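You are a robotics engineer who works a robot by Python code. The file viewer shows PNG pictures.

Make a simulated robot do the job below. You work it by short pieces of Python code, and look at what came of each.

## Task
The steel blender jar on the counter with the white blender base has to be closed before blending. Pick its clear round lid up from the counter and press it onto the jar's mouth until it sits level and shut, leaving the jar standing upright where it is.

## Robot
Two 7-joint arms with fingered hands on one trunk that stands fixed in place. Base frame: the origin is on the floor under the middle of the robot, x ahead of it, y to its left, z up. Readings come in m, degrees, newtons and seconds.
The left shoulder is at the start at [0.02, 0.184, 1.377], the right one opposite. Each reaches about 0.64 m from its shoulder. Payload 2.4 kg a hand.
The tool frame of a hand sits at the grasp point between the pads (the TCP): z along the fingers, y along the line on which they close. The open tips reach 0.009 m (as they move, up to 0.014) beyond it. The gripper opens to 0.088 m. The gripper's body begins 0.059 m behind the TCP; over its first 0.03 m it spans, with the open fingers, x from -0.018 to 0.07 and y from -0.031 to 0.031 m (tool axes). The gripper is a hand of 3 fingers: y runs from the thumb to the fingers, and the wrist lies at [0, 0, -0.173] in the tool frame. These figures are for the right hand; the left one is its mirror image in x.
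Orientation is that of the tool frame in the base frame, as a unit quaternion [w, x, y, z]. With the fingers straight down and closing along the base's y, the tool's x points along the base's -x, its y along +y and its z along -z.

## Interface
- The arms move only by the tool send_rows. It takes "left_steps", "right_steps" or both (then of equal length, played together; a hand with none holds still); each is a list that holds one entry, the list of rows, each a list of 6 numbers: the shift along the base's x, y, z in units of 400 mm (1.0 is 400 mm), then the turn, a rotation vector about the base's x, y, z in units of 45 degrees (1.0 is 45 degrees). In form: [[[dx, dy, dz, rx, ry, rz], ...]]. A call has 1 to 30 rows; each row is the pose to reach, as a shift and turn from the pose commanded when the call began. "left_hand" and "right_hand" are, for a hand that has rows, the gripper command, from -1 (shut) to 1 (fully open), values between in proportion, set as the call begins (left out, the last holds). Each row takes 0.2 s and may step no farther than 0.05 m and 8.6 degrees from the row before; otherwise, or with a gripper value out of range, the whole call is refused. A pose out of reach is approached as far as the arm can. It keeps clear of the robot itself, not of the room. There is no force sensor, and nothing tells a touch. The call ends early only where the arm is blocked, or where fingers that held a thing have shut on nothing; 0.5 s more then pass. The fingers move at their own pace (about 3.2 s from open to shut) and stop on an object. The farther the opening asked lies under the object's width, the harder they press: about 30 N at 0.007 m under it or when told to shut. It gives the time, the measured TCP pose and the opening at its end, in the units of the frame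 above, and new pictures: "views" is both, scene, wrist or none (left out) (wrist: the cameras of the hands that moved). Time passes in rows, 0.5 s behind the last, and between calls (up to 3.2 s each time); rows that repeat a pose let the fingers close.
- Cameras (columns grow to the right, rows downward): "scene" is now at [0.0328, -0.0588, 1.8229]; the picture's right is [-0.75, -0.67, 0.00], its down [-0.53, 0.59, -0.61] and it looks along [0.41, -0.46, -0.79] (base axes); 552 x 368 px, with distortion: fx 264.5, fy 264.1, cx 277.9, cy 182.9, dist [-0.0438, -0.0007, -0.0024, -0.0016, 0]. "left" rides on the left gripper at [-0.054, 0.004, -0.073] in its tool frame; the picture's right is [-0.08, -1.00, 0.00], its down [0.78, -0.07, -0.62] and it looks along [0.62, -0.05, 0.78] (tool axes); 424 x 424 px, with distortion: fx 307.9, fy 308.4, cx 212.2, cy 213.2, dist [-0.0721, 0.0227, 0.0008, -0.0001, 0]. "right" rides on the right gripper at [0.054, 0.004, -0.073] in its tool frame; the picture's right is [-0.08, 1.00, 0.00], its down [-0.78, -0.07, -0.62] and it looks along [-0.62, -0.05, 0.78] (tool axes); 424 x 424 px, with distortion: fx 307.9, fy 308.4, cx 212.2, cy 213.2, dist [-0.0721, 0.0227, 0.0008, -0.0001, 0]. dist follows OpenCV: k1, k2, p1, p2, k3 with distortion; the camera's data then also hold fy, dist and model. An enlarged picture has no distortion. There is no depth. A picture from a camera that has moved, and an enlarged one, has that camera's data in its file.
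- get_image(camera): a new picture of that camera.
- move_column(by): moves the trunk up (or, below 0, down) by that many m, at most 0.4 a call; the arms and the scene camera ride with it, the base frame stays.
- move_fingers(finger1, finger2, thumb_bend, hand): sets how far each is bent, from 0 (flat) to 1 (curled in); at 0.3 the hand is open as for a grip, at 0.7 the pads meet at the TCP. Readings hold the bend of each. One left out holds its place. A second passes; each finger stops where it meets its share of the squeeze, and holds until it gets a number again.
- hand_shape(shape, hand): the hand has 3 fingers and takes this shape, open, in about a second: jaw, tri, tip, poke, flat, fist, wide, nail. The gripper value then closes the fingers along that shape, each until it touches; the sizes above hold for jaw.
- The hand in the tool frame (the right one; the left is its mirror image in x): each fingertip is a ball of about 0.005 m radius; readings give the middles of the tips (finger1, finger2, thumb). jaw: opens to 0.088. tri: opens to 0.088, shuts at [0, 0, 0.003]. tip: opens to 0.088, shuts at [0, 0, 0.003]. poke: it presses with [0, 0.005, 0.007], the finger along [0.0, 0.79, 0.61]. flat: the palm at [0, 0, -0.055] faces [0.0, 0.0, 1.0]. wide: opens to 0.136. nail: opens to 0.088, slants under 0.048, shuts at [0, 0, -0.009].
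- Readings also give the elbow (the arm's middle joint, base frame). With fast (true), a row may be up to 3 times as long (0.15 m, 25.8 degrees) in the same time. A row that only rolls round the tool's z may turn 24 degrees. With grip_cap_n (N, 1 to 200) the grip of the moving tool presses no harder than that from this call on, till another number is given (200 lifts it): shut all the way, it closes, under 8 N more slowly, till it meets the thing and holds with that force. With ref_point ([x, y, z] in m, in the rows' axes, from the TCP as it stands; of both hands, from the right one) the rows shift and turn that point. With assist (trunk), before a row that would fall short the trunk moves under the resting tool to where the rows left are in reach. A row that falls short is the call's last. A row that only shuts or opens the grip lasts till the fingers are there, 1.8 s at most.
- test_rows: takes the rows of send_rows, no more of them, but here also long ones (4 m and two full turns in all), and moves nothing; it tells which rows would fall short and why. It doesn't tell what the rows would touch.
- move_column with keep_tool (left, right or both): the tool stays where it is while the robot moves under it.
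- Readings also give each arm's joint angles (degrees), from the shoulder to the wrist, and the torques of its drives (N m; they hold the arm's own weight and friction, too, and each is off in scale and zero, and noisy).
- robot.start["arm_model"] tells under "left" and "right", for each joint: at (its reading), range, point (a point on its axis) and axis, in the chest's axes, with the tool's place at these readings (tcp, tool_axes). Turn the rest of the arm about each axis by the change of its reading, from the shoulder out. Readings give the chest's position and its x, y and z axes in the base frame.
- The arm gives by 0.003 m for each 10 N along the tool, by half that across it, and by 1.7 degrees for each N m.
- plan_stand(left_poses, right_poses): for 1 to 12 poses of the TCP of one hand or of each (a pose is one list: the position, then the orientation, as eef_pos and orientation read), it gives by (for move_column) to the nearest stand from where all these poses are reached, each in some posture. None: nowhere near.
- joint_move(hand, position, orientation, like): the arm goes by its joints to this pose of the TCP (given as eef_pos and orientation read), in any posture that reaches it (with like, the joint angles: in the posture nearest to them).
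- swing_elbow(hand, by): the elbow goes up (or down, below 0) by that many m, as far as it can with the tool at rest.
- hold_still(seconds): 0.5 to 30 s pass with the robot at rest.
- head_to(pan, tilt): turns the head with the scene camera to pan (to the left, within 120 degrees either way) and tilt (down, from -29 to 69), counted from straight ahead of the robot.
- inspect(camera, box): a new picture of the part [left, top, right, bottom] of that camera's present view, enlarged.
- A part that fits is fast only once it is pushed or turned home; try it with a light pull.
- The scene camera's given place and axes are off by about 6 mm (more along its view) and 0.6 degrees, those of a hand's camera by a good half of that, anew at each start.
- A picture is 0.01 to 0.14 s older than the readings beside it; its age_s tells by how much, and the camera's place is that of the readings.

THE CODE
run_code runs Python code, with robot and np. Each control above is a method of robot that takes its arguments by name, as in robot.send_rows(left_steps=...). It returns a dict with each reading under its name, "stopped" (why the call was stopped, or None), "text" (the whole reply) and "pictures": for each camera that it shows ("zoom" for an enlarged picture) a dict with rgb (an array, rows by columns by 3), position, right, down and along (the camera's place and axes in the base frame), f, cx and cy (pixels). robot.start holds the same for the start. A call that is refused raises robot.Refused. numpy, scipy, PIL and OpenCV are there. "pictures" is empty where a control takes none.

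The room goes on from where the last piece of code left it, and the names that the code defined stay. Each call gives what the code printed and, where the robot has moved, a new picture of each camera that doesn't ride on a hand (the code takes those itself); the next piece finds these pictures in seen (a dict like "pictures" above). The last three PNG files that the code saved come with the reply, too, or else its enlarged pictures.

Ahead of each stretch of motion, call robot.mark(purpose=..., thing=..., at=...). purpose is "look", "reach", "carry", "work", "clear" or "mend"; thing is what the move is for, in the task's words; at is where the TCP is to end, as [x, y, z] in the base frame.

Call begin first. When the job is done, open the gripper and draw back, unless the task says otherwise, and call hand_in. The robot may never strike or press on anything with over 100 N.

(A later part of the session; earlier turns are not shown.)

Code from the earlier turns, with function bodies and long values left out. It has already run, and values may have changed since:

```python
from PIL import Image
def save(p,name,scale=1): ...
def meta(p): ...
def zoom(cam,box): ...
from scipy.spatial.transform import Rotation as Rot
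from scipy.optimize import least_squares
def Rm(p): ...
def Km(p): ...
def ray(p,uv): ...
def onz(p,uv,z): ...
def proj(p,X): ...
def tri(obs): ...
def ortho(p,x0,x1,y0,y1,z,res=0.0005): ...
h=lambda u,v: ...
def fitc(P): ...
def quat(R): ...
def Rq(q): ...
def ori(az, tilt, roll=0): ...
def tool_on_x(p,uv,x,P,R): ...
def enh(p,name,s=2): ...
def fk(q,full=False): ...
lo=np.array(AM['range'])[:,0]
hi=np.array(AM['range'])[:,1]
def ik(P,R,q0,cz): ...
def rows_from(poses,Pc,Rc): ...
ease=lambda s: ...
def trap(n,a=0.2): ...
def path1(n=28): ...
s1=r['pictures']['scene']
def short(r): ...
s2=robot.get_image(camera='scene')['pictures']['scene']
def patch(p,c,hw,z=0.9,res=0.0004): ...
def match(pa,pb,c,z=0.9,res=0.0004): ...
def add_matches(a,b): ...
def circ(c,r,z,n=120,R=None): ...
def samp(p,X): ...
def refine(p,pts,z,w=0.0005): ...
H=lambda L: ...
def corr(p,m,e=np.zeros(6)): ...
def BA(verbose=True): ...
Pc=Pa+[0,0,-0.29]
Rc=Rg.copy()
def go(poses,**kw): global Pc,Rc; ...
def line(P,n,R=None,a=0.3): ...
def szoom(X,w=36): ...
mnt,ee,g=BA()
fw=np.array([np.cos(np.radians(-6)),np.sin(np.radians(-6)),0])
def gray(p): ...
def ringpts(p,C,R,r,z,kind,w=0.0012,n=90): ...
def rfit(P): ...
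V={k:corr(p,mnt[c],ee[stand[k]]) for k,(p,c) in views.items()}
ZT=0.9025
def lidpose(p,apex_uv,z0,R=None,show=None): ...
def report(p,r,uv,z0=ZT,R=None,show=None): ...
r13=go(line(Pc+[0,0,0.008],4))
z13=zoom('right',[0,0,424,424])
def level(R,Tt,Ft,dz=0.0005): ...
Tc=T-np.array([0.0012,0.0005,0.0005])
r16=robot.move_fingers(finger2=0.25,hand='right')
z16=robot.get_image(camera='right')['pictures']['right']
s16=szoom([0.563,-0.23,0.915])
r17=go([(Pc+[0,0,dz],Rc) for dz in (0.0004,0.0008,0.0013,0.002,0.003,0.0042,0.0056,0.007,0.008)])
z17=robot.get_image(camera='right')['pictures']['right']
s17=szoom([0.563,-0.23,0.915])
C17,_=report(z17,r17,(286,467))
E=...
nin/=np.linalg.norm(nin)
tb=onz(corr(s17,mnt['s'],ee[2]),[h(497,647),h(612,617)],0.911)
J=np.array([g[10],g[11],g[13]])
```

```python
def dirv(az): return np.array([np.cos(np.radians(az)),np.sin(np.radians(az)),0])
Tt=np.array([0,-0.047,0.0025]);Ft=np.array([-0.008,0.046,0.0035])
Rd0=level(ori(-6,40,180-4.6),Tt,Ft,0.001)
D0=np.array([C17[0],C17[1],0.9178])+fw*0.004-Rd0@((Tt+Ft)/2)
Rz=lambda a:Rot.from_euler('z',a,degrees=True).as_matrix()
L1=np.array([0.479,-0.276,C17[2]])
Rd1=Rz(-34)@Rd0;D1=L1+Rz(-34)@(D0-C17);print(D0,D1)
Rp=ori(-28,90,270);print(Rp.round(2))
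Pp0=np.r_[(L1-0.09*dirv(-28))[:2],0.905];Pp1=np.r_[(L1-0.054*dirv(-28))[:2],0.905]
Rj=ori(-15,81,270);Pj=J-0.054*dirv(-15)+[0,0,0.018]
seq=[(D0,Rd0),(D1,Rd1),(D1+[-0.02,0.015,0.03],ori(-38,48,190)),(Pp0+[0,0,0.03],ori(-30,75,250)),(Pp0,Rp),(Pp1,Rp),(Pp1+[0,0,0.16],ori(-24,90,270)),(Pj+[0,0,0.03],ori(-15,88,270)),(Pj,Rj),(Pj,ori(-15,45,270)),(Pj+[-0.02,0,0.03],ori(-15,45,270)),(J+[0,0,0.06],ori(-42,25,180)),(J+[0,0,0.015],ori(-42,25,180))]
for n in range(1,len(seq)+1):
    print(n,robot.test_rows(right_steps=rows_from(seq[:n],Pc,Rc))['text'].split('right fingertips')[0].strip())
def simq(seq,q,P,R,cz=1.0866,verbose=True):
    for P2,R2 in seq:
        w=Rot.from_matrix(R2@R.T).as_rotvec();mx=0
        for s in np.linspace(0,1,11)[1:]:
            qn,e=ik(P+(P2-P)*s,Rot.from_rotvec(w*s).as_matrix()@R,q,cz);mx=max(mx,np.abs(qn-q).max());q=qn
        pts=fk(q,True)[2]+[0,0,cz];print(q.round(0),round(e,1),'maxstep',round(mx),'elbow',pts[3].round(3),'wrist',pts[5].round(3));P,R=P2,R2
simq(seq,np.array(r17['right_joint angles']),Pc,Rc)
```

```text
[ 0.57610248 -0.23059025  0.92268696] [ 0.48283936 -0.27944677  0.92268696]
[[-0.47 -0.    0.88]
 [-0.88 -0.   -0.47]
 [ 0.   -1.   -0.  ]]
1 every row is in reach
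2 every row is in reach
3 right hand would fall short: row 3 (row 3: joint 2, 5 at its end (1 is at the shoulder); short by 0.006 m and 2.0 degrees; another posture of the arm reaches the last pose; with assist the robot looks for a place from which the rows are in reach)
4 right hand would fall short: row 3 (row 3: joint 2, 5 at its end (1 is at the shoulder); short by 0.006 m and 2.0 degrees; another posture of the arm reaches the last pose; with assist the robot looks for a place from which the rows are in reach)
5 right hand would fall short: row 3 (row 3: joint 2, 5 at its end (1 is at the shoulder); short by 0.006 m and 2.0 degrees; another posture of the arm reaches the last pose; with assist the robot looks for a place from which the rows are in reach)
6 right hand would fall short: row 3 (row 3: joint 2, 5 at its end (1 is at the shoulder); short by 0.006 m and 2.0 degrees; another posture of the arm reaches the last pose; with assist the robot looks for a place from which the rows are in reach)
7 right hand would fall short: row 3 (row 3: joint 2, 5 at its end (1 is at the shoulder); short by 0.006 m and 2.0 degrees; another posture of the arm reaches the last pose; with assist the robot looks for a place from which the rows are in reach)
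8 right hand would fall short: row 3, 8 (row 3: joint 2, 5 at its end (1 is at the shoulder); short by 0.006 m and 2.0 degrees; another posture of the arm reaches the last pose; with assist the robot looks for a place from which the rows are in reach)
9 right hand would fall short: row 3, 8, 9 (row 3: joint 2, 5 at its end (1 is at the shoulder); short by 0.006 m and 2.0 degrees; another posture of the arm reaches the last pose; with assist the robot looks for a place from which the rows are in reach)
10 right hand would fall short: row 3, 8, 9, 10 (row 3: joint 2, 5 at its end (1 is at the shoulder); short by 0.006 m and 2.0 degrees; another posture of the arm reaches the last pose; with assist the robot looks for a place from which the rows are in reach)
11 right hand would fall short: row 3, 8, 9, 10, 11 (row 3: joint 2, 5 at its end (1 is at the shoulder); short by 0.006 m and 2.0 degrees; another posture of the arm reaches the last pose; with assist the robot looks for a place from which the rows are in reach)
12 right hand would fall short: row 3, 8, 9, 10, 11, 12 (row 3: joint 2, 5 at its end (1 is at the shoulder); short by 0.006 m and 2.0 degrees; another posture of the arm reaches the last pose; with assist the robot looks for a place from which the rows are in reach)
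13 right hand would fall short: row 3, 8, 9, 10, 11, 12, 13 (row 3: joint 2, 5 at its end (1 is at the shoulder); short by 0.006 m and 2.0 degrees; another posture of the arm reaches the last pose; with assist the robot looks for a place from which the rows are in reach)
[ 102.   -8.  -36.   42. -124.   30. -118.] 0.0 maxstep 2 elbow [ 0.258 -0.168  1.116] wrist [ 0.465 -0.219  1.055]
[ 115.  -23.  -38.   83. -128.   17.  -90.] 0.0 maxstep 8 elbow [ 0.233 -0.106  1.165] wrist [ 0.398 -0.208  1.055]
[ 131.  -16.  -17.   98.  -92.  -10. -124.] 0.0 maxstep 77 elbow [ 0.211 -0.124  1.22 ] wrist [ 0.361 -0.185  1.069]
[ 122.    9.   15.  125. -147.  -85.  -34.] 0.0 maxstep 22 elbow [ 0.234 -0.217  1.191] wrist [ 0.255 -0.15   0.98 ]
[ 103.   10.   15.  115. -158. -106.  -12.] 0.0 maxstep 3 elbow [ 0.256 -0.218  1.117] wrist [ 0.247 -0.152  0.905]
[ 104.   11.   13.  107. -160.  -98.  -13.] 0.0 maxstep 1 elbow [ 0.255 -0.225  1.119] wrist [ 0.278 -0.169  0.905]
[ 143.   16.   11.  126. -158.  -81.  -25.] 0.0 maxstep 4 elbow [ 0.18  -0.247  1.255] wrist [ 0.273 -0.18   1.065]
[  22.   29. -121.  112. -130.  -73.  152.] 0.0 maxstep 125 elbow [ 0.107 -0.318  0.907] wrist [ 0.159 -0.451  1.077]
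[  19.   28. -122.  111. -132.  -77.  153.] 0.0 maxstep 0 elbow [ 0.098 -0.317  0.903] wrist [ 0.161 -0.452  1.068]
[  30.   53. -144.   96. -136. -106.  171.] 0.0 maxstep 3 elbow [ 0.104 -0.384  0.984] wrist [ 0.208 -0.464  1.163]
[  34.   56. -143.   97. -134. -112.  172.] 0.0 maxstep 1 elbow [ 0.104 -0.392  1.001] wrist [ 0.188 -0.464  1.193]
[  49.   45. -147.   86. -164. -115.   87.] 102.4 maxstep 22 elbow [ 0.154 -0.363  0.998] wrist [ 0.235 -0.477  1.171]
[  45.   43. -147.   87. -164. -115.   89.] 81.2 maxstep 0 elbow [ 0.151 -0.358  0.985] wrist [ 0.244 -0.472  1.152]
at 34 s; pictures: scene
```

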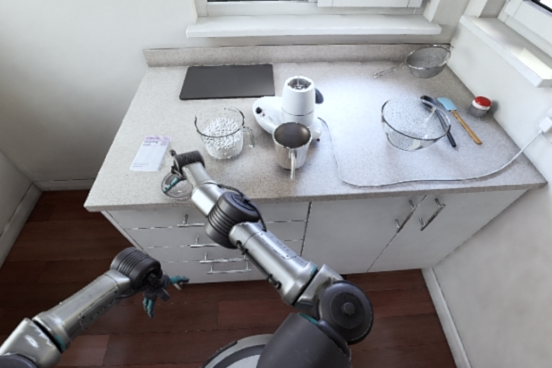

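```python
def swivel(q):
    pts=fk(q,True)[2];u=pts[5]-pts[1];u/=np.linalg.norm(u);up=np.array([0,0,1.])-u*u[2];up/=np.linalg.norm(up);rt=np.cross(u,up);e=pts[3]-pts[1]
    return np.degrees(np.arctan2(e@rt,e@up))
def iks(P,R,sw,cz=1.0866):
    W=P-R[:,2]*0.173-[0,0,cz]
    def f(x):
        q=np.r_[x,0,0,0];return np.r_[(fk(q,True)[2][5]-W)*1000,((swivel(q)-sw+180)%360-180)]
    best=None
    for x0 in ([110,30,-20,90],[70,50,-70,90],[40,30,-110,90]):
        s=least_squares(f,x0,bounds=(lo[:4]-30,hi[:4]+[30,30,30,10]))
        if s.cost<0.1 and (best is None or s.x[1]<best[1]):best=s.x
    if best is None:return None
    s=min((least_squares(lambda x:Rot.from_matrix(fk(np.r_[best,x])[1]@R.T).as_rotvec(),x0) for x0 in ([0,45,0],[120,45,-100],[-120,45,100])),key=lambda s:s.cost)
    wr=lambda a:(a+180)%360-180
    w=wr(s.x)
    if w[1]<0:w=wr(np.array([w[0]+180,-w[1],w[2]+180]))
    return np.r_[best,w]
for nm,P,R in (('D0',D0,Rd0),('D1',D1,Rd1),('Pp0',Pp0,Rp),('Pp1',Pp1,Rp),('lift',Pp1+[0,0,0.16],Rp),('Pj',Pj,Rj),('Pj45',Pj,ori(-15,45,270)),('Pj-85',J-0.054*dirv(-85)+[0,0,0.018],ori(-85,81,270)),('press',J+[0,0,0.03],ori(-42,25,180))):
    for sw in (0,30,60,90,120):
        q=iks(P,R,sw)
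        if q is not None:print(nm,sw,q.round(0),'ok' if np.all(q>lo)&np.all(q<hi) else '--',(fk(q,True)[2][3]+[0,0,1.0866]).round(2))
```

```text
D0 0 [106.   4.  -1.  42. 178.  24. -91.] -- [ 0.26 -0.2   1.13]
D0 30 [104.  14.  27.  42. 130.  29. -69.] ok [ 0.25 -0.23  1.12]
D0 60 [ 96.  22.  58.  42.  96.  39. -62.] ok [ 0.25 -0.25  1.1 ]
D0 90 [ 86.  25.  90.  42.  69.  50. -64.] ok [ 0.25 -0.26  1.07]
D0 120 [ 75.  22. 123.  42.  45.  60. -71.] ok [ 0.25 -0.25  1.04]
D1 0 [125.   3.  -2.  83. 109.  24.   5.] ok [ 0.23 -0.2   1.2 ]
D1 30 [121.  22.  22.  83.  83.  44.   8.] ok [ 0.23 -0.26  1.18]
D1 60 [108.  37.  52.  83.  65.  64.   2.] ok [ 0.22 -0.31  1.14]
D1 90 [ 85.  43.  90.  83.  47.  81. -10.] ok [ 0.21 -0.33  1.07]
D1 120 [ 62.  37. 129.  83.  26.  93. -27.] ok [ 0.21 -0.31  1.  ]
Pp0 0 [ 106.   -8.    2.  115.   36.   97. -175.] -- [ 0.25 -0.15  1.13]
Pp0 30 [101.  16.  20. 115.  16. 109. 161.] ok [ 0.25 -0.24  1.11]
Pp0 60 [ 87.  37.  45. 115.  -9. 110. 134.] ok [ 0.22 -0.31  1.06]
Pp0 90 [ 57.  48.  83. 115. -31. 101. 108.] ok [ 0.17 -0.34  0.99]
Pp0 120 [ 24.  42. 124. 115. -47.  85.  88.] ok [ 0.11 -0.33  0.92]
Pp1 0 [ 106.   -3.    1.  107.   31.   91. -179.] -- [ 0.26 -0.17  1.13]
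Pp1 30 [101.  20.  21. 107.  12. 100. 157.] ok [ 0.25 -0.26  1.11]
Pp1 60 [ 87.  39.  47. 107. -10. 101. 132.] ok [ 0.22 -0.32  1.06]
Pp1 90 [ 57.  48.  87. 107. -29.  92. 109.] ok [ 0.17 -0.34  0.99]
Pp1 120 [ 26.  41. 128. 107. -45.  77.  89.] ok [ 0.12 -0.32  0.92]
lift 0 [144.  -2.   3. 125.  33.  74. 170.] ok [ 0.18 -0.17  1.26]
lift 30 [139.  23.  19. 125.  24.  87. 145.] ok [ 0.18 -0.27  1.24]
lift 60 [123.  45.  45. 125.  11.  96. 119.] ok [ 0.18 -0.34  1.17]
lift 90 [ 86.  56.  89. 125.  -4.  97.  92.] ok [ 0.18 -0.37  1.07]
lift 120 [ 48.  45. 135. 125. -19.  92.  65.] ok [ 0.17 -0.34  0.98]
Pj 0 [ 158.   35.  -55.  111.  -54.   63. -157.] ok [ 0.1  -0.34  1.25]
Pj 30 [ 184.   49.  -55.  111.  -59.   42. -175.] -- [ 0.02 -0.38  1.23]
Pj 90 [-85.  65. -97. 111.  29.  13.  59.] -- [-0.06 -0.41  1.08]
Pj 120 [ -38.   57. -121.  111.   58.   33.   11.] ok [-0.04 -0.4   0.99]
Pj45 0 [ 161.   26.  -52.   96. -117.   31.  -91.] ok [ 0.1  -0.31  1.28]
Pj45 30 [180.  41. -41.  96. 180.  18. -43.] -- [ 0.04 -0.35  1.26]
Pj45 60 [200.  58. -35.  96. 117.  31.   4.] -- [ 0.   -0.39  1.2 ]
Pj45 120 [ -25.   77. -124.   96.   73.   77.    9.] ok [ 0.02 -0.42  1.05]
Pj-85 0 [133.  12. -11.  93.  78.  70. 142.] ok [ 0.21 -0.24  1.23]
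Pj-85 30 [133.  33.  10.  93.  60.  91. 134.] ok [ 0.19 -0.31  1.21]
Pj-85 60 [121.  52.  40.  93.  37. 107. 119.] ok [ 0.17 -0.36  1.15]
Pj-85 90 [ 85.  61.  92.  93.   9. 116.  97.] -- [ 0.16 -0.38  1.08]
Pj-85 120 [ 52.  51. 142.  93. -22. 114.  72.] ok [ 0.16 -0.36  1.  ]
press 0 [ 142.   29.  -32.   57. -180.   52.  -90.] -- [ 0.16 -0.31  1.23]
press 30 [148.  42.  -9.  57. 144.  57. -73.] ok [ 0.13 -0.35  1.22]
press 60 [146.  55.  19.  57. 113.  68. -63.] ok [ 0.12 -0.38  1.19]
press 90 [128.  66.  62.  57.  86.  83. -60.] ok [ 0.12 -0.39  1.15]
press 120 [ 95.  66. 119.  57.  60.  97. -65.] ok [ 0.14 -0.39  1.11]
at 34 s; pictures: none, as the robot has not moved
```

```python
off=np.array([0.001,0.0008,0.0006])
D0c=D0-off;D1c=D1-off
def bez(Pa,Pb,Pm,n,Ra,Rb,a=0.3):
    w=Rot.from_matrix(Rb@Ra.T).as_rotvec()
    return [((1-s)**2*Pa+2*s*(1-s)*Pm+s*s*Pb,Rot.from_rotvec(w*s).as_matrix()@Ra) for s in trap(n,a)]
pp=bez(Pc,D0c+[0,0,0.002],np.array([Pc[0],Pc[1]-0.002,0.931]),6,Rc,Rd0)
t=robot.test_rows(right_steps=rows_from(pp+[(D0c,Rd0),(D1c,Rz(-32)@Rd0),(D1c+[0,0,0.04],Rz(-32)@Rd0)],Pc,Rc))['text'];print(t);assert 'every row is in reach' in t
robot.mark(purpose='mend',thing='clear round lid',at=D0.tolist())
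r=go(pp)
r18=go(line(D0c,3)+[(D0c,Rd0)]*4,right_hand=0.08,grip_cap_n=12)
z18=zoom('right',[0,0,424,424]);save(z18,'b.png',2)
s18=szoom([0.563,-0.23,0.915]);save(s18,'c.png',2)
```

```text
every row is in reach
right fingertips at the last pose, as now bent (base frame): [[0.444, -0.336, 0.978], [0.454, -0.316, 0.956], [0.516, -0.22, 0.967]]
{'clock': 36.0, 'stopped': None, 'right_eef_pos': [0.5771, -0.2308, 0.9243], 'right_orientation': [0.031, 0.939, -0.011, 0.341], 'right_opening': 0.1215, 'right_bend': [0.0, 0.34, 0.0], 'right_fingertips': [[0.0081, 0.0693, -0.0087], [-0.008, 0.0439, 0.0045], [0.0006, -0.0683, -0.0092]], 'right_joint angles': [102.5, -7.7, -36.2, 42.3, -124.0, 30.5, -118.1], 'right_joint torques': [8.35, 0.72, -0.97, -2.33, 0.05, -0.12, 0.01], 'chest position': [0.0014, 0.0008, 1.0866]}
{'clock': 38.9, 'stopped': None, 'right_eef_pos': [0.5766, -0.2303, 0.9241], 'right_orientation': [0.031, 0.939, -0.012, 0.342], 'right_opening': 0.0757, 'right_bend': [0.41, 0.36, 0.37], 'right_fingertips': [[0.0088, 0.0373, 0.0067], [-0.0075, 0.0439, 0.003], [0.0, -0.0433, 0.0034]], 'right_joint angles': [102.6, -7.8, -36.0, 42.7, -123.8, 30.1, -118.4], 'right_joint torques': [6.38, 0.66, -0.57, -0.96, -0.12, 0.29, -0.01], 'chest position': [0.0011, 0.001, 1.0867]}
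at 39 s; pictures: scene, b.png, c.png
```

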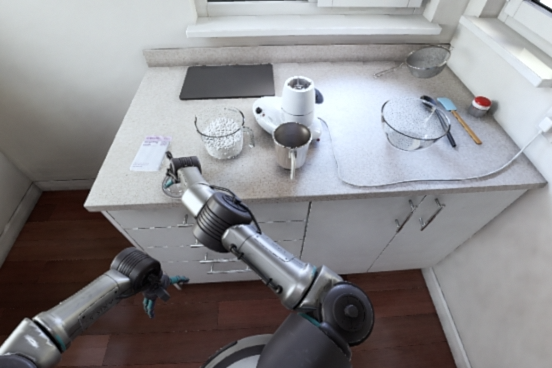

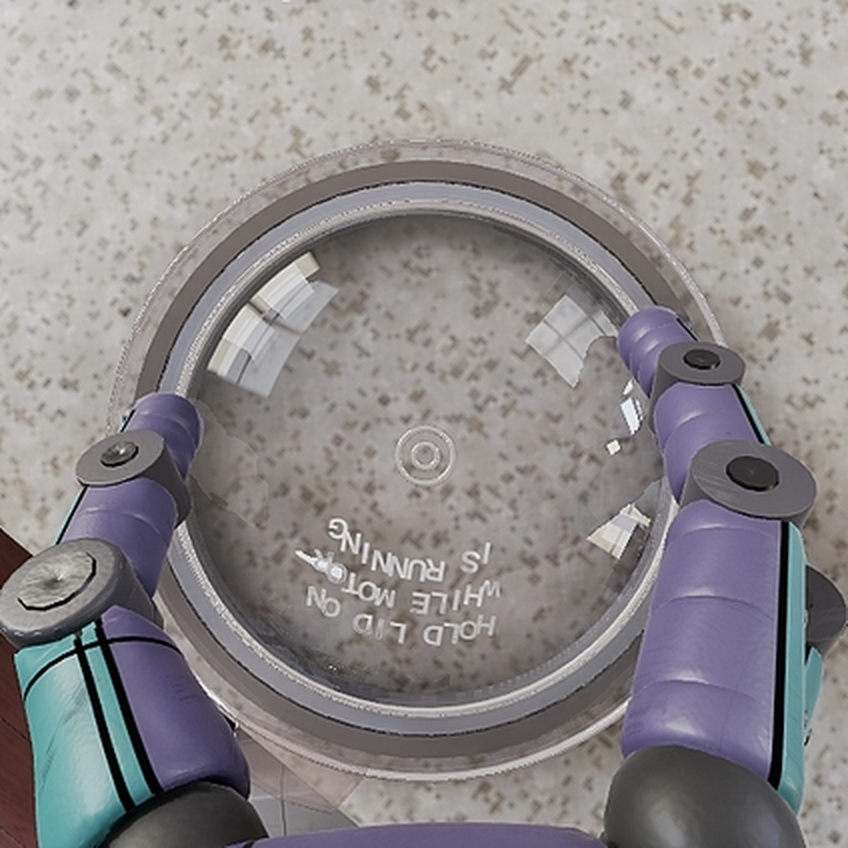

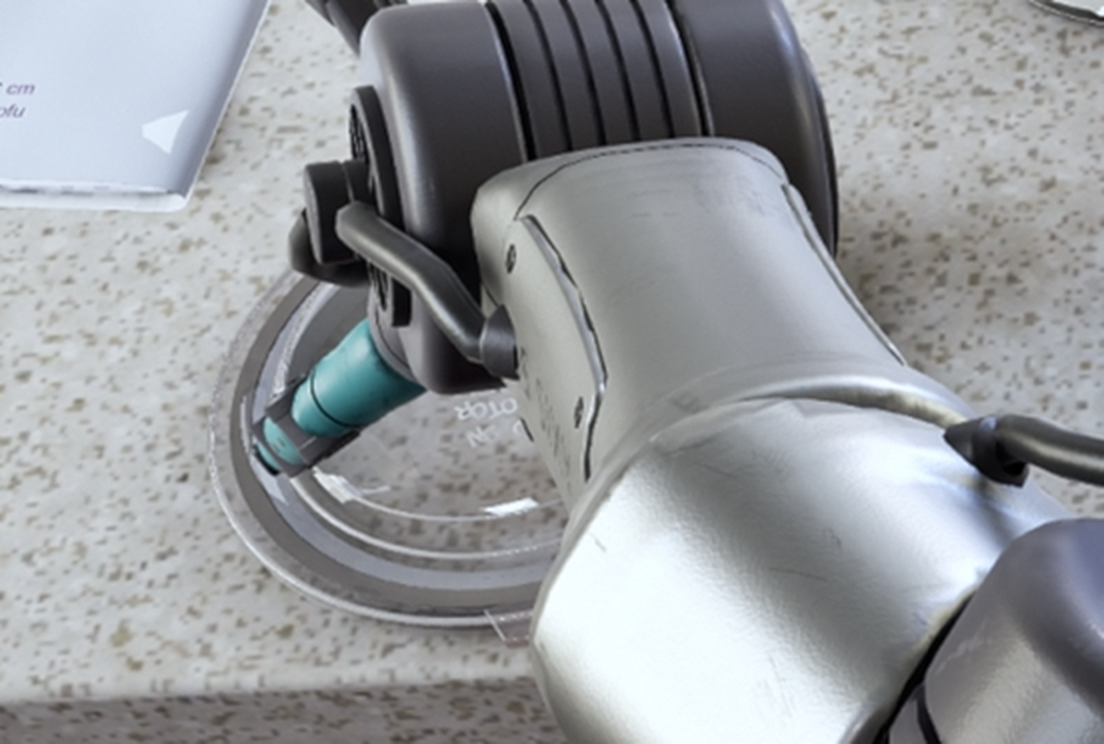

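```python
C18,_=report(z18,r18,(424,454))
Pd=Pc.copy();Rdd=Rc.copy()
def dragpose(L,yaw): return (np.r_[(L+Rz(yaw)@(Pd-C18))[:2],Pd[2]],Rz(yaw)@Rdd)
Lm=C18+0.75*(L1-C18)
pp=[dragpose(C18+(Lm-C18)*s,-26*s) for s in trap(12,0.25)]
robot.mark(purpose='mend',thing='clear round lid',at=D1.tolist())
r19=go(pp)
z19=zoom('right',[0,0,424,424]);save(z19,'b.png',2)
s19=szoom([0.50,-0.26,0.915],45);save(s19,'c.png',2)
```

```text
C [ 0.5698 -0.2315  0.9022] n [0.2 0.2] e 0.46 | f1,f2,th (r,z) mm [(39.9, 24.2), (42.8, 16.8), (45.5, 17.3)]
{'clock': 41.8, 'stopped': None, 'right_eef_pos': [0.5088, -0.2668, 0.9232], 'right_orientation': [0.106, 0.913, -0.221, 0.325], 'right_opening': 0.076, 'right_bend': [0.34, 0.38, 0.36], 'right_fingertips': [[0.008, 0.0434, 0.005], [-0.0085, 0.0401, 0.0029], [0.0004, -0.0463, 0.0022]], 'right_joint angles': [113.9, -20.2, -37.3, 75.8, -124.7, 18.1, -99.3], 'right_joint torques': [6.82, 1.46, -1.04, -0.54, -0.03, 0.12, 0.0], 'chest position': [0.0005, 0.0001, 1.086]}
at 42 s; pictures: scene, b.png, c.png
```

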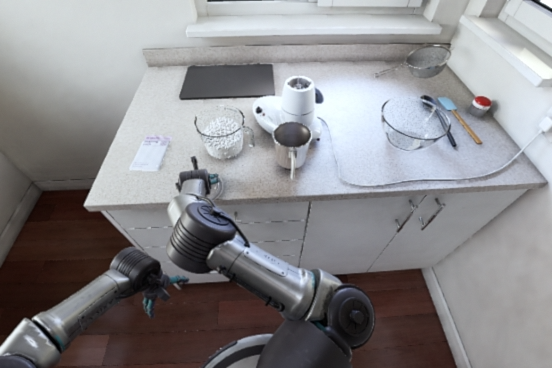

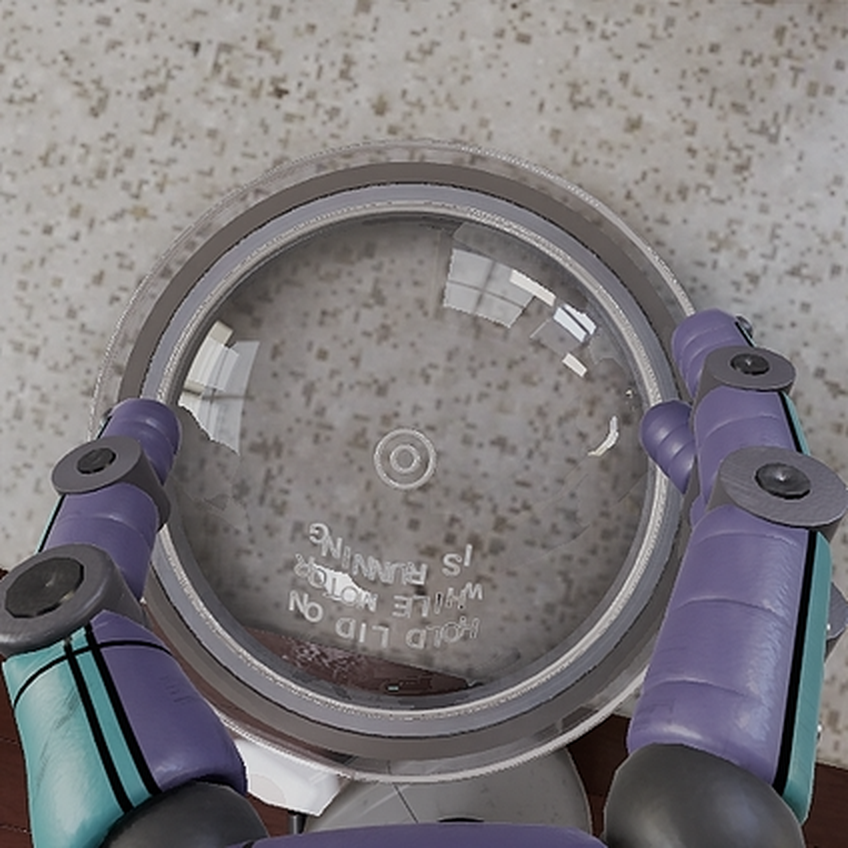

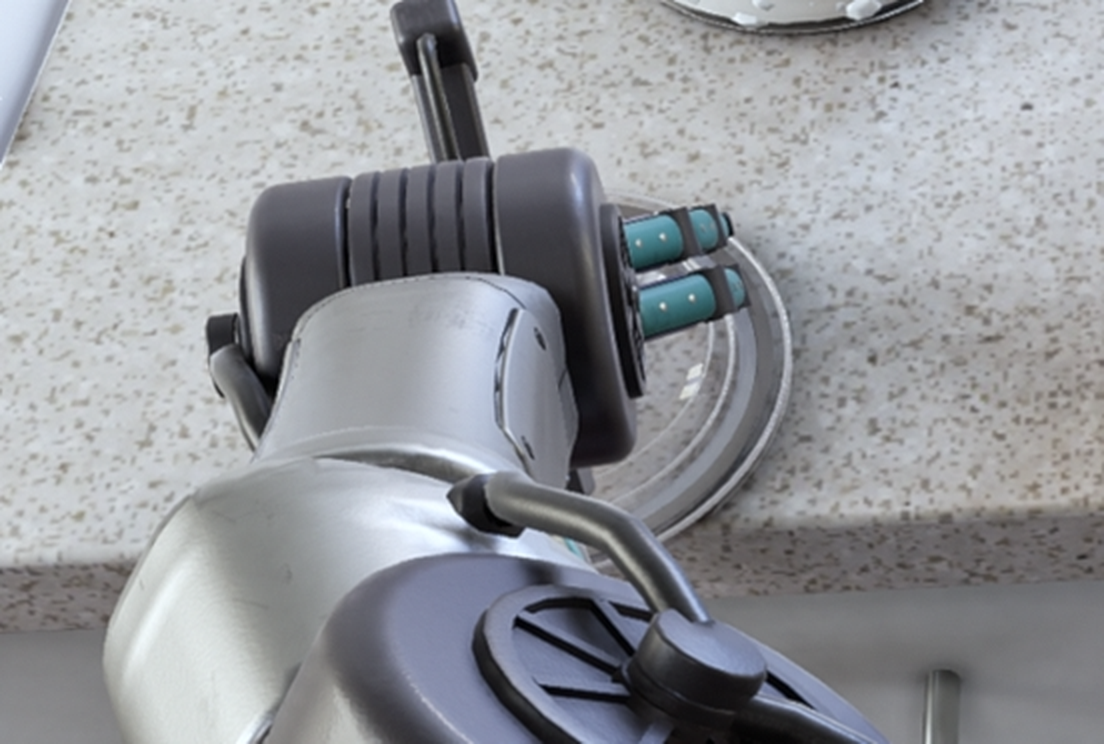

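```python
C19,_=report(z19,r19,(404,459))
ed=onz(corr(z19,mnt['r']),[h(3,568),h(290,635),h(480,680),h(630,716)],C19[2]);print((C19-ed)@nin)
depth=np.mean((C19-ed)@nin)
Lf=L1+nin*((0.033-depth)-(L1-C19)@nin);print(Lf)
Pd=Pc.copy();Rdd=Rc.copy();C18=C19
pp=[dragpose(C19+(Lf-C19)*s,-7*s) for s in trap(6,0.35)]
t=robot.test_rows(right_steps=rows_from(pp+[(pp[-1][0]+[0,0,0.045],pp[-1][1])],Pc,Rc))['text'];print(t);assert 'every row is in reach' in t and abs(depth-0.041)<0.006
r20=go(pp)
robot.mark(purpose='clear',thing='clear round lid',at=(Pc+[0,0,0.045]).tolist())
r21=go([(Pc+[0,0,dz],Rc) for dz in (0.0005,0.002,0.006,0.014,0.025,0.037,0.045)],right_hand=0.38)
z21=zoom('right',[0,0,424,424]);save(z21,'b.png',2)
```

```text
C [ 0.5029 -0.2615  0.9027] n [0.2 0.1] e 0.54 | f1,f2,th (r,z) mm [(48.3, 23.9), (42.5, 14.7), (45.2, 16.9)]
[0.03938044 0.03939727 0.03952916 0.03972129]
[ 0.47916607 -0.27616513  0.90335962]
every row is in reach
right fingertips at the last pose, as now bent (base frame): [[0.465, -0.323, 0.971], [0.455, -0.313, 0.963], [0.511, -0.244, 0.964]]
{'clock': 43.5, 'stopped': None, 'right_eef_pos': [0.4836, -0.2804, 0.9244], 'right_orientation': [0.129, 0.897, -0.275, 0.32], 'right_opening': 0.0749, 'right_bend': [0.41, 0.38, 0.37], 'right_fingertips': [[0.0079, 0.0357, 0.0068], [-0.0085, 0.0401, 0.0029], [-0.0008, -0.0449, 0.0022]], 'right_joint angles': [115.9, -22.3, -37.4, 83.4, -126.0, 15.5, -93.4], 'right_joint torques': [4.89, 1.35, -1.02, 0.55, -0.17, 0.56, 0.0], 'chest position': [0.0003, 0.0007, 1.0885]}
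{'clock': 46.6, 'stopped': None, 'right_eef_pos': [0.4824, -0.2811, 0.9685], 'right_orientation': [0.131, 0.898, -0.277, 0.317], 'right_opening': 0.0939, 'right_bend': [0.27, 0.27, 0.29], 'right_fingertips': [[0.0078, 0.0515, 0.0023], [-0.0081, 0.0517, 0.0022], [-0.0003, -0.0528, 0.0008]], 'right_joint angles': [122.9, -22.5, -37.7, 84.1, -134.0, 21.1, -88.7], 'right_joint torques': [7.03, 1.25, -1.78, -2.01, -0.08, -0.18, 0.06], 'chest position': [-0.0004, -0.0003, 1.0869]}
at 47 s; pictures: scene, b.png
```

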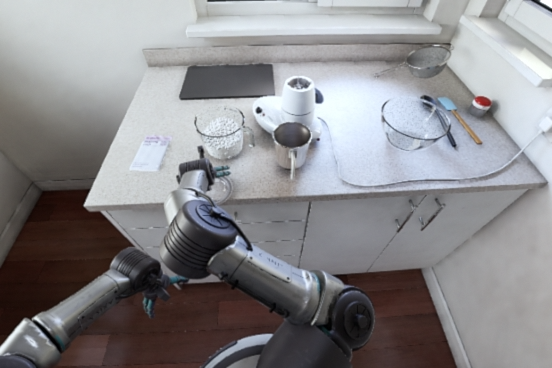

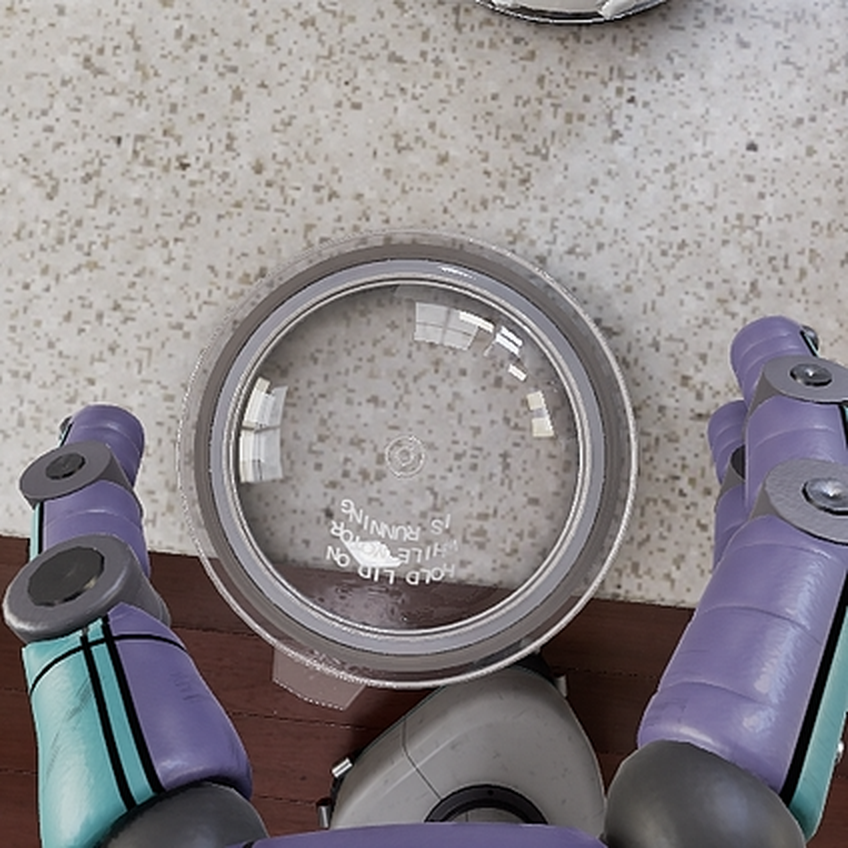

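```python
C21,_=report(z21,r21,(405,456))
pz=corr(z21,mnt['r'])
ed=onz(pz,[h(3,535),h(695,610)],C21[2]);print((C21-ed)@nin)
tb=onz(pz,[h(272,683),h(345,711)],0.911);print('tab',np.degrees(np.arctan2(*(tb-C21)[:,1::-1].T)),np.linalg.norm((tb-C21)[:,:2],axis=1))
AZ=-30
Rp=ori(AZ,90,270);Pp0=np.r_[(C21-0.095*dirv(AZ))[:2],0.906]
def flip(q): return np.r_[q[:4],(q[4]+360)%360-180,-q[5],(q[6]+360)%360-180]
q0=np.array(r21['right_joint angles'])
for sw in (0,10): print(flip(iks(Pp0,Rp,sw)).round(0))
qt=flip(iks(Pp0,Rp,5))
hp=np.array([[0,-0.056,0.005],[0.008,0.055,0.005],[-0.008,0.055,0.005],[0.07,0,-0.07]])
for s in np.linspace(0,1,11):
    P,R,pts,_=fk(q0+(qt-q0)*s,True);P=P+[0,0,1.0866];X=P+hp@R.T;W=pts[5]+[0,0,1.0866]
    print(round(s,1),P.round(3),'z',X[:,2].round(3),'r from lid',np.linalg.norm((X-C21)[:,:2],axis=1).round(3),'in',(X@nin-0.501).round(3),'wrist',W.round(3))
```

```text
C [ 0.4774 -0.275   0.9026] n [0.1 0. ] e 0.78 | f1,f2,th (r,z) mm [(55.5, 72.1), (54.3, 62.0), (51.1, 62.0)]
[0.03272068 0.03385981]
tab [110.48844838 127.48140653] [0.06710459 0.06667548]
[ 106.  -10.    3.  115. -139.  -97.    6.]
[ 106.   -2.    9.  115. -145. -102.   -1.]
0.0 [ 0.482 -0.282  0.969] z [0.962 0.973 0.963 1.067] r from lid [0.054 0.06  0.059 0.016] in [0.033 0.058 0.046 0.047] wrist [ 0.395 -0.211  1.101]
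0.1 [ 0.483 -0.289  0.948] z [0.947 0.947 0.936 1.047] r from lid [0.052 0.065 0.062 0.018] in [0.046 0.057 0.045 0.045] wrist [ 0.388 -0.212  1.07 ]
0.2 [ 0.481 -0.292  0.93 ] z [0.937 0.923 0.911 1.027] r from lid [0.051 0.068 0.063 0.028] in [0.053 0.053 0.042 0.039] wrist [ 0.378 -0.21   1.041]
0.3 [ 0.477 -0.293  0.915] z [0.929 0.9   0.888 1.008] r from lid [0.046 0.069 0.062 0.043] in [0.054 0.046 0.037 0.027] wrist [ 0.366 -0.206  1.015]
0.4 [ 0.47  -0.291  0.903] z [0.926 0.881 0.869 0.989] r from lid [0.038 0.068 0.06  0.06 ] in [0.05  0.037 0.029 0.012] wrist [ 0.352 -0.2    0.99 ]
0.5 [ 0.462 -0.286  0.894] z [0.925 0.864 0.854 0.972] r from lid [0.028 0.066 0.058 0.079] in [ 0.042  0.026  0.019 -0.005] wrist [ 0.336 -0.193  0.969]
0.6 [ 0.451 -0.278  0.889] z [0.928 0.852 0.843 0.955] r from lid [0.018 0.065 0.056 0.1  ] in [ 0.028  0.013  0.008 -0.025] wrist [ 0.319 -0.184  0.95 ]
0.7 [ 0.439 -0.268  0.888] z [0.933 0.844 0.836 0.94 ] r from lid [0.022 0.065 0.057 0.121] in [ 0.011 -0.001 -0.006 -0.046] wrist [ 0.301 -0.175  0.934]
0.8 [ 0.426 -0.255  0.89 ] z [0.941 0.841 0.836 0.926] r from lid [0.04  0.069 0.063 0.141] in [-0.009 -0.017 -0.021 -0.068] wrist [ 0.282 -0.164  0.922]
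0.9 [ 0.411 -0.242  0.896] z [0.951 0.843 0.84  0.915] r from lid [0.064 0.077 0.074 0.161] in [-0.031 -0.035 -0.039 -0.089] wrist [ 0.264 -0.153  0.912]
1.0 [ 0.395 -0.228  0.906] z [0.962 0.851 0.851 0.906] r from lid [0.09  0.09  0.09  0.179] in [-0.055 -0.053 -0.057 -0.11 ] wrist [ 0.245 -0.141  0.906]
at 47 s; pictures: none, as the robot has not moved
```

```python
for zt_,tl,rl in ((1.0,90,270),(1.0,88,250)):
    Pi=np.r_[(C21-0.10*dirv(AZ))[:2],zt_];Ri=ori(AZ,tl,rl)
    qt=flip(iks(Pi,Ri,0));print(qt.round(0))
    for s in np.linspace(0,1,11):
        P,R,pts,_=fk(q0+(qt-q0)*s,True);P=P+[0,0,1.0866];X=P+hp@R.T;W=pts[5]+[0,0,1.0866]
        print(round(s,1),P.round(3),'z',X[:,2].round(3),'r from lid',np.linalg.norm((X-C21)[:,:2],axis=1).round(3),'in',(X@nin-0.501).round(3),'wrist',W.round(3))
```

```text
[ 131.   -9.    8.  130. -138.  -90.    0.]
0.0 [ 0.482 -0.282  0.969] z [0.962 0.973 0.963 1.067] r from lid [0.054 0.06  0.059 0.016] in [0.033 0.058 0.046 0.047] wrist [ 0.395 -0.211  1.101]
0.1 [ 0.48  -0.289  0.96 ] z [0.96  0.958 0.947 1.058] r from lid [0.049 0.067 0.064 0.019] in [0.044 0.054 0.043 0.043] wrist [ 0.384 -0.212  1.082]
0.2 [ 0.475 -0.293  0.953] z [0.961 0.944 0.932 1.05 ] r from lid [0.045 0.071 0.066 0.034] in [0.05  0.048 0.037 0.035] wrist [ 0.372 -0.211  1.065]
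0.3 [ 0.469 -0.294  0.948] z [0.965 0.932 0.92  1.04 ] r from lid [0.038 0.074 0.067 0.052] in [0.051 0.039 0.03  0.022] wrist [ 0.359 -0.206  1.049]
0.4 [ 0.461 -0.292  0.946] z [0.971 0.923 0.911 1.032] r from lid [0.029 0.074 0.067 0.071] in [0.047 0.029 0.022 0.006] wrist [ 0.344 -0.2    1.035]
0.5 [ 0.452 -0.287  0.947] z [0.98  0.916 0.906 1.023] r from lid [0.018 0.074 0.065 0.091] in [ 0.038  0.018  0.012 -0.013] wrist [ 0.329 -0.192  1.023]
0.6 [ 0.442 -0.279  0.951] z [0.991 0.913 0.904 1.016] r from lid [0.011 0.073 0.065 0.111] in [ 0.025  0.005  0.    -0.033] wrist [ 0.312 -0.182  1.013]
0.7 [ 0.431 -0.269  0.959] z [1.005 0.914 0.907 1.009] r from lid [0.024 0.074 0.066 0.131] in [ 0.008 -0.009 -0.013 -0.054] wrist [ 0.295 -0.171  1.006]
0.8 [ 0.419 -0.256  0.969] z [1.02  0.92  0.915 1.004] r from lid [0.045 0.077 0.07  0.15 ] in [-0.013 -0.024 -0.027 -0.075] wrist [ 0.278 -0.16   1.002]
0.9 [ 0.405 -0.241  0.983] z [1.038 0.93  0.927 1.001] r from lid [0.069 0.083 0.08  0.167] in [-0.036 -0.04  -0.044 -0.095] wrist [ 0.26  -0.149  1.   ]
1.0 [ 0.391 -0.225  1.   ] z [1.056 0.945 0.945 1.   ] r from lid [0.095 0.095 0.095 0.184] in [-0.06  -0.058 -0.062 -0.115] wrist [ 0.241 -0.139  1.   ]
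[ 132.   -9.    8.  131. -138.  -87.  -21.]
0.0 [ 0.482 -0.282  0.969] z [0.962 0.973 0.963 1.067] r from lid [0.054 0.06  0.059 0.016] in [0.033 0.058 0.046 0.047] wrist [ 0.395 -0.211  1.101]
0.1 [ 0.479 -0.289  0.96 ] z [0.959 0.96  0.948 1.059] r from lid [0.049 0.067 0.064 0.017] in [0.042 0.055 0.044 0.043] wrist [ 0.384 -0.212  1.083]
0.2 [ 0.474 -0.293  0.953] z [0.959 0.948 0.936 1.051] r from lid [0.044 0.072 0.068 0.03 ] in [0.047 0.049 0.039 0.035] wrist [ 0.372 -0.211  1.066]
0.3 [ 0.468 -0.294  0.949] z [0.961 0.937 0.925 1.044] r from lid [0.037 0.075 0.07  0.046] in [0.047 0.042 0.032 0.023] wrist [ 0.358 -0.207  1.051]
0.4 [ 0.46  -0.292  0.947] z [0.966 0.93  0.917 1.037] r from lid [0.03  0.077 0.071 0.063] in [0.042 0.032 0.023 0.007] wrist [ 0.344 -0.2    1.038]
0.5 [ 0.451 -0.286  0.948] z [0.974 0.924 0.913 1.032] r from lid [0.022 0.078 0.072 0.082] in [ 0.033  0.02   0.013 -0.011] wrist [ 0.329 -0.192  1.026]
0.6 [ 0.441 -0.278  0.952] z [0.984 0.922 0.911 1.027] r from lid [0.02  0.079 0.072 0.101] in [ 0.02   0.007  0.001 -0.03 ] wrist [ 0.312 -0.182  1.017]
0.7 [ 0.43  -0.268  0.959] z [0.997 0.924 0.914 1.025] r from lid [0.03  0.081 0.074 0.121] in [ 0.004 -0.007 -0.012 -0.051] wrist [ 0.295 -0.171  1.011]
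0.8 [ 0.418 -0.255  0.97 ] z [1.013 0.929 0.92  1.024] r from lid [0.048 0.085 0.078 0.142] in [-0.016 -0.022 -0.026 -0.073] wrist [ 0.278 -0.16   1.007]
0.9 [ 0.405 -0.241  0.983] z [1.032 0.938 0.931 1.024] r from lid [0.07  0.091 0.086 0.162] in [-0.039 -0.038 -0.042 -0.094] wrist [ 0.26  -0.149  1.005]
1.0 [ 0.391 -0.225  1.   ] z [1.052 0.951 0.945 1.026] r from lid [0.095 0.1   0.097 0.181] in [-0.063 -0.055 -0.059 -0.115] wrist [ 0.241 -0.139  1.006]
at 47 s; pictures: none, as the robot has not moved
```

```python
Pu=Pc+[0,-0.008,0.06]
pp=line(Pu,7)
t=robot.test_rows(right_steps=rows_from(pp,Pc,Rc))['text'];print(t);assert 'every row is in reach' in t
Pi=np.r_[(C21-0.10*dirv(AZ))[:2],0.99];Ri=ori(AZ,88,260)
qt=flip(iks(Pi,Ri,0));qu,_=ik(Pu,Rc,q0,1.0866)
zs=[]
for s in np.linspace(0,1,21):
    P,R=fk(qu+(qt-qu)*s);zs.append((P+[0,0,1.0866]+np.array([[0,-0.03,0.008],[0.012,0.03,0.008],[-0.012,0.03,0.008]])@R.T)[:,2].min())
print(np.round(zs,3));assert min(zs)>0.935
robot.mark(purpose='reach',thing='clear round lid',at=np.r_[(C21-0.054*dirv(AZ))[:2],0.905].tolist())
r22=go(pp,right_hand=-0.45)
r23=robot.joint_move(hand='right',position=Pi.tolist(),orientation=quat(Ri),like=qt.tolist());short(r23)
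Pc,Rc=Pi.copy(),Ri.copy()
z23=zoom('right',[0,0,424,424]);save(z23,'b.png',2)
```

```text
every row is in reach
right fingertips at the last pose, as now bent (base frame): [[0.459, -0.336, 1.034], [0.448, -0.329, 1.024], [0.514, -0.247, 1.024]]
[1.015 1.004 0.994 0.984 0.974 0.966 0.958 0.951 0.945 0.939 0.935 0.932
 0.93  0.929 0.93  0.931 0.934 0.938 0.944 0.95  0.958]
Traceback (most recent call last):
  File "code39", line 9, in <module>
    print(np.round(zs,3));assert min(zs)>0.935
                                 ^^^^^^^^^^^^^
AssertionError
at 47 s; pictures: scene
```

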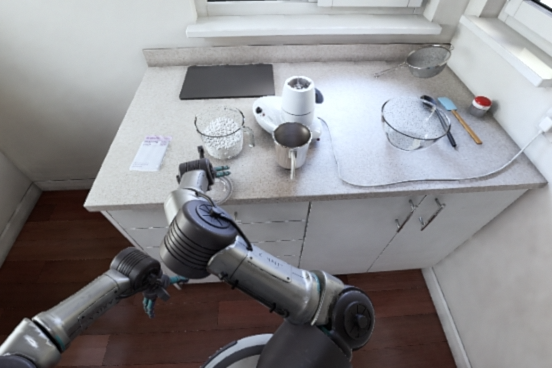

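```python
Pi[2]=1.015
qt=flip(iks(Pi,Ri,0));zs=[]
for s in np.linspace(0,1,21):
    P,R=fk(qu+(qt-qu)*s);zs.append((P+[0,0,1.0866]+np.array([[0,-0.03,0.008],[0.012,0.03,0.008],[-0.012,0.03,0.008]])@R.T)[:,2].min())
print(np.round(zs,3),qt.round(0));assert min(zs)>0.935
robot.mark(purpose='reach',thing='clear round lid',at=np.r_[(C21-0.054*dirv(AZ))[:2],0.905].tolist())
r22=go(pp,right_hand=-0.45)
r23=robot.joint_move(hand='right',position=Pi.tolist(),orientation=quat(Ri),like=qt.tolist());short(r23)
Pc,Rc=Pi.copy(),Ri.copy()
z23=zoom('right',[0,0,424,424]);save(z23,'b.png',2)
```

```text
[1.015 1.006 0.997 0.988 0.98  0.973 0.967 0.961 0.956 0.952 0.95  0.948
 0.947 0.947 0.949 0.952 0.955 0.961 0.967 0.974 0.983] [ 136.   -8.    8.  132. -138.  -85.  -12.]
{'clock': 48.5, 'stopped': None, 'right_eef_pos': [0.4817, -0.2887, 1.0284], 'right_orientation': [0.131, 0.898, -0.277, 0.317], 'right_opening': 0.0378, 'right_bend': [0.54, 0.54, 0.52], 'right_fingertips': [[0.0081, 0.0233, 0.004], [-0.0077, 0.0224, 0.0036], [-0.0006, -0.0261, 0.0024]], 'right_joint angles': [128.7, -22.5, -42.3, 80.8, -136.8, 31.6, -88.4], 'right_joint torques': [6.71, 1.33, -2.07, -2.17, -0.03, -0.21, 0.05], 'chest position': [-0.0004, -0.0002, 1.087]}
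{'clock': 51.1, 'stopped': None, 'right_eef_pos': [0.3914, -0.2251, 1.0144], 'right_orientation': [-0.291, 0.412, -0.589, 0.631], 'right_opening': 0.0372, 'right_bend': [0.53, 0.53, 0.53], 'right_fingertips': [[0.0078, 0.0232, 0.0035], [-0.008, 0.0237, 0.0044], [0.0, -0.0246, 0.0032]], 'right_joint angles': [136.3, -7.6, 9.0, 132.0, -137.9, -85.8, -13.3], 'right_joint torques': [6.04, 1.15, -0.25, -0.78, -0.1, -0.19, -0.03], 'chest position': [-0.0004, -0.0002, 1.0866]}
at 51 s; pictures: scene, b.png
```

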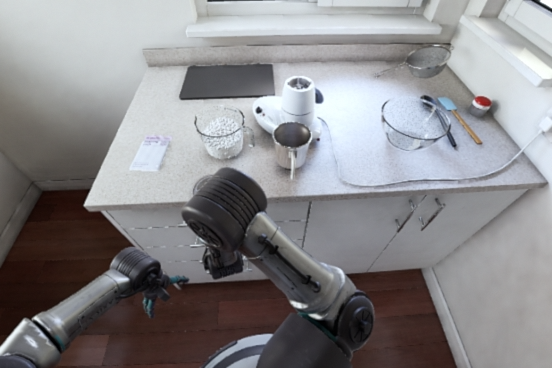

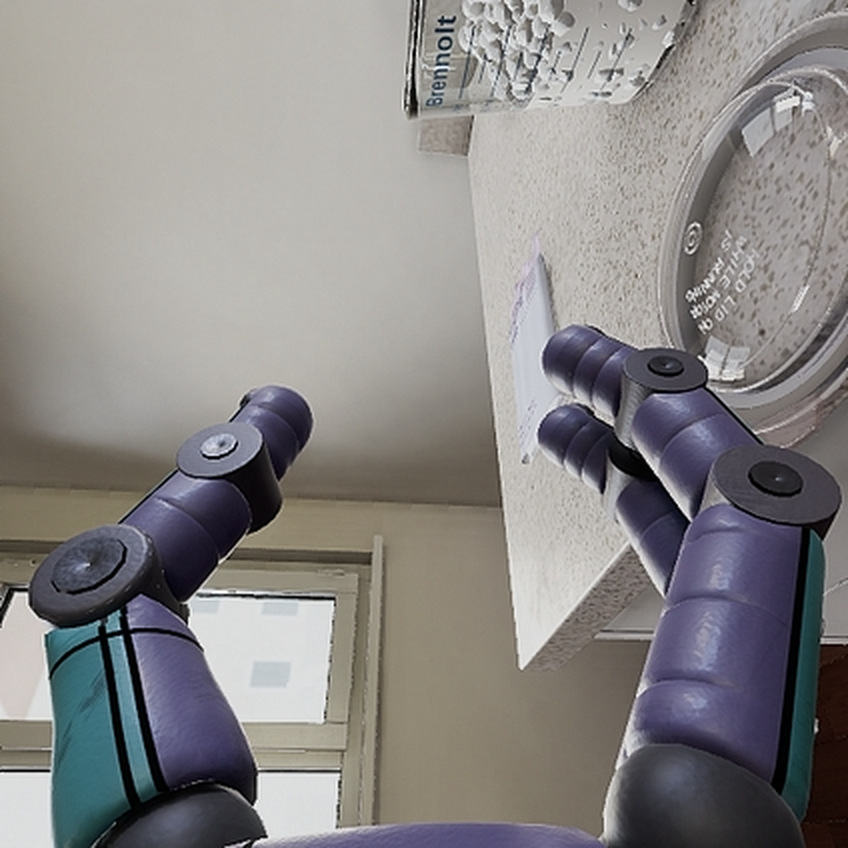

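```python
X,e=tri([(V['zc'],h(420,714)),(V['zc2'],h(655,52))]);print('handle',X,X@nin-0.501,e);assert X[2]<0.845
Pp0=np.r_[(C21-0.082*dirv(AZ))[:2],0.904]
pp=bez(Pc,Pp0,np.r_[(C21-0.10*dirv(AZ))[:2],0.915],10,Rc,Rp)
t=robot.test_rows(right_steps=rows_from(pp,Pc,Rc))['text'];print(t);assert 'every row is in reach' in t
r24=go(pp,right_hand=-0.62)
z24=zoom('right',[0,0,424,424])
def saver(p,name): Image.fromarray(p['rgb']).resize((848,848),Image.LANCZOS).rotate(-90).save(name)
saver(z24,'b.png')
uv=proj(z24,np.r_[(C21-0.05*dirv(AZ))[:2],0.905])[0];print(uv)
z24b=zoom('right',[int(uv[0]-70),int(uv[1]-70),int(uv[0]+70),int(uv[1]+70)]);saver(z24b,'c.png')
```

```text
handle [ 0.39323556 -0.29502156  0.79363496] -0.01413421354453781 [0.0006822099879618834, 0.0006822099879617695]
every row is in reach
right fingertips at the last pose, as now bent (base frame): [[0.405, -0.242, 0.88], [0.414, -0.229, 0.88], [0.409, -0.236, 0.928]]
{'clock': 53.4, 'stopped': None, 'right_eef_pos': [0.4074, -0.2346, 0.9048], 'right_orientation': [-0.352, 0.353, -0.611, 0.615], 'right_opening': 0.0264, 'right_bend': [0.59, 0.58, 0.58], 'right_fingertips': [[0.0079, 0.0176, 0.0032], [-0.0089, 0.0177, 0.0022], [0.0, -0.0199, 0.0035]], 'right_joint angles': [105.6, -6.8, 3.8, 111.7, -142.0, -96.2, 2.1], 'right_joint torques': [6.71, 0.77, -0.04, -0.55, -0.02, -0.23, -0.02], 'chest position': [-0.0004, -0.0002, 1.0871]}
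[210.2241101  152.91070275]
at 53 s; pictures: scene, b.png, c.png
```

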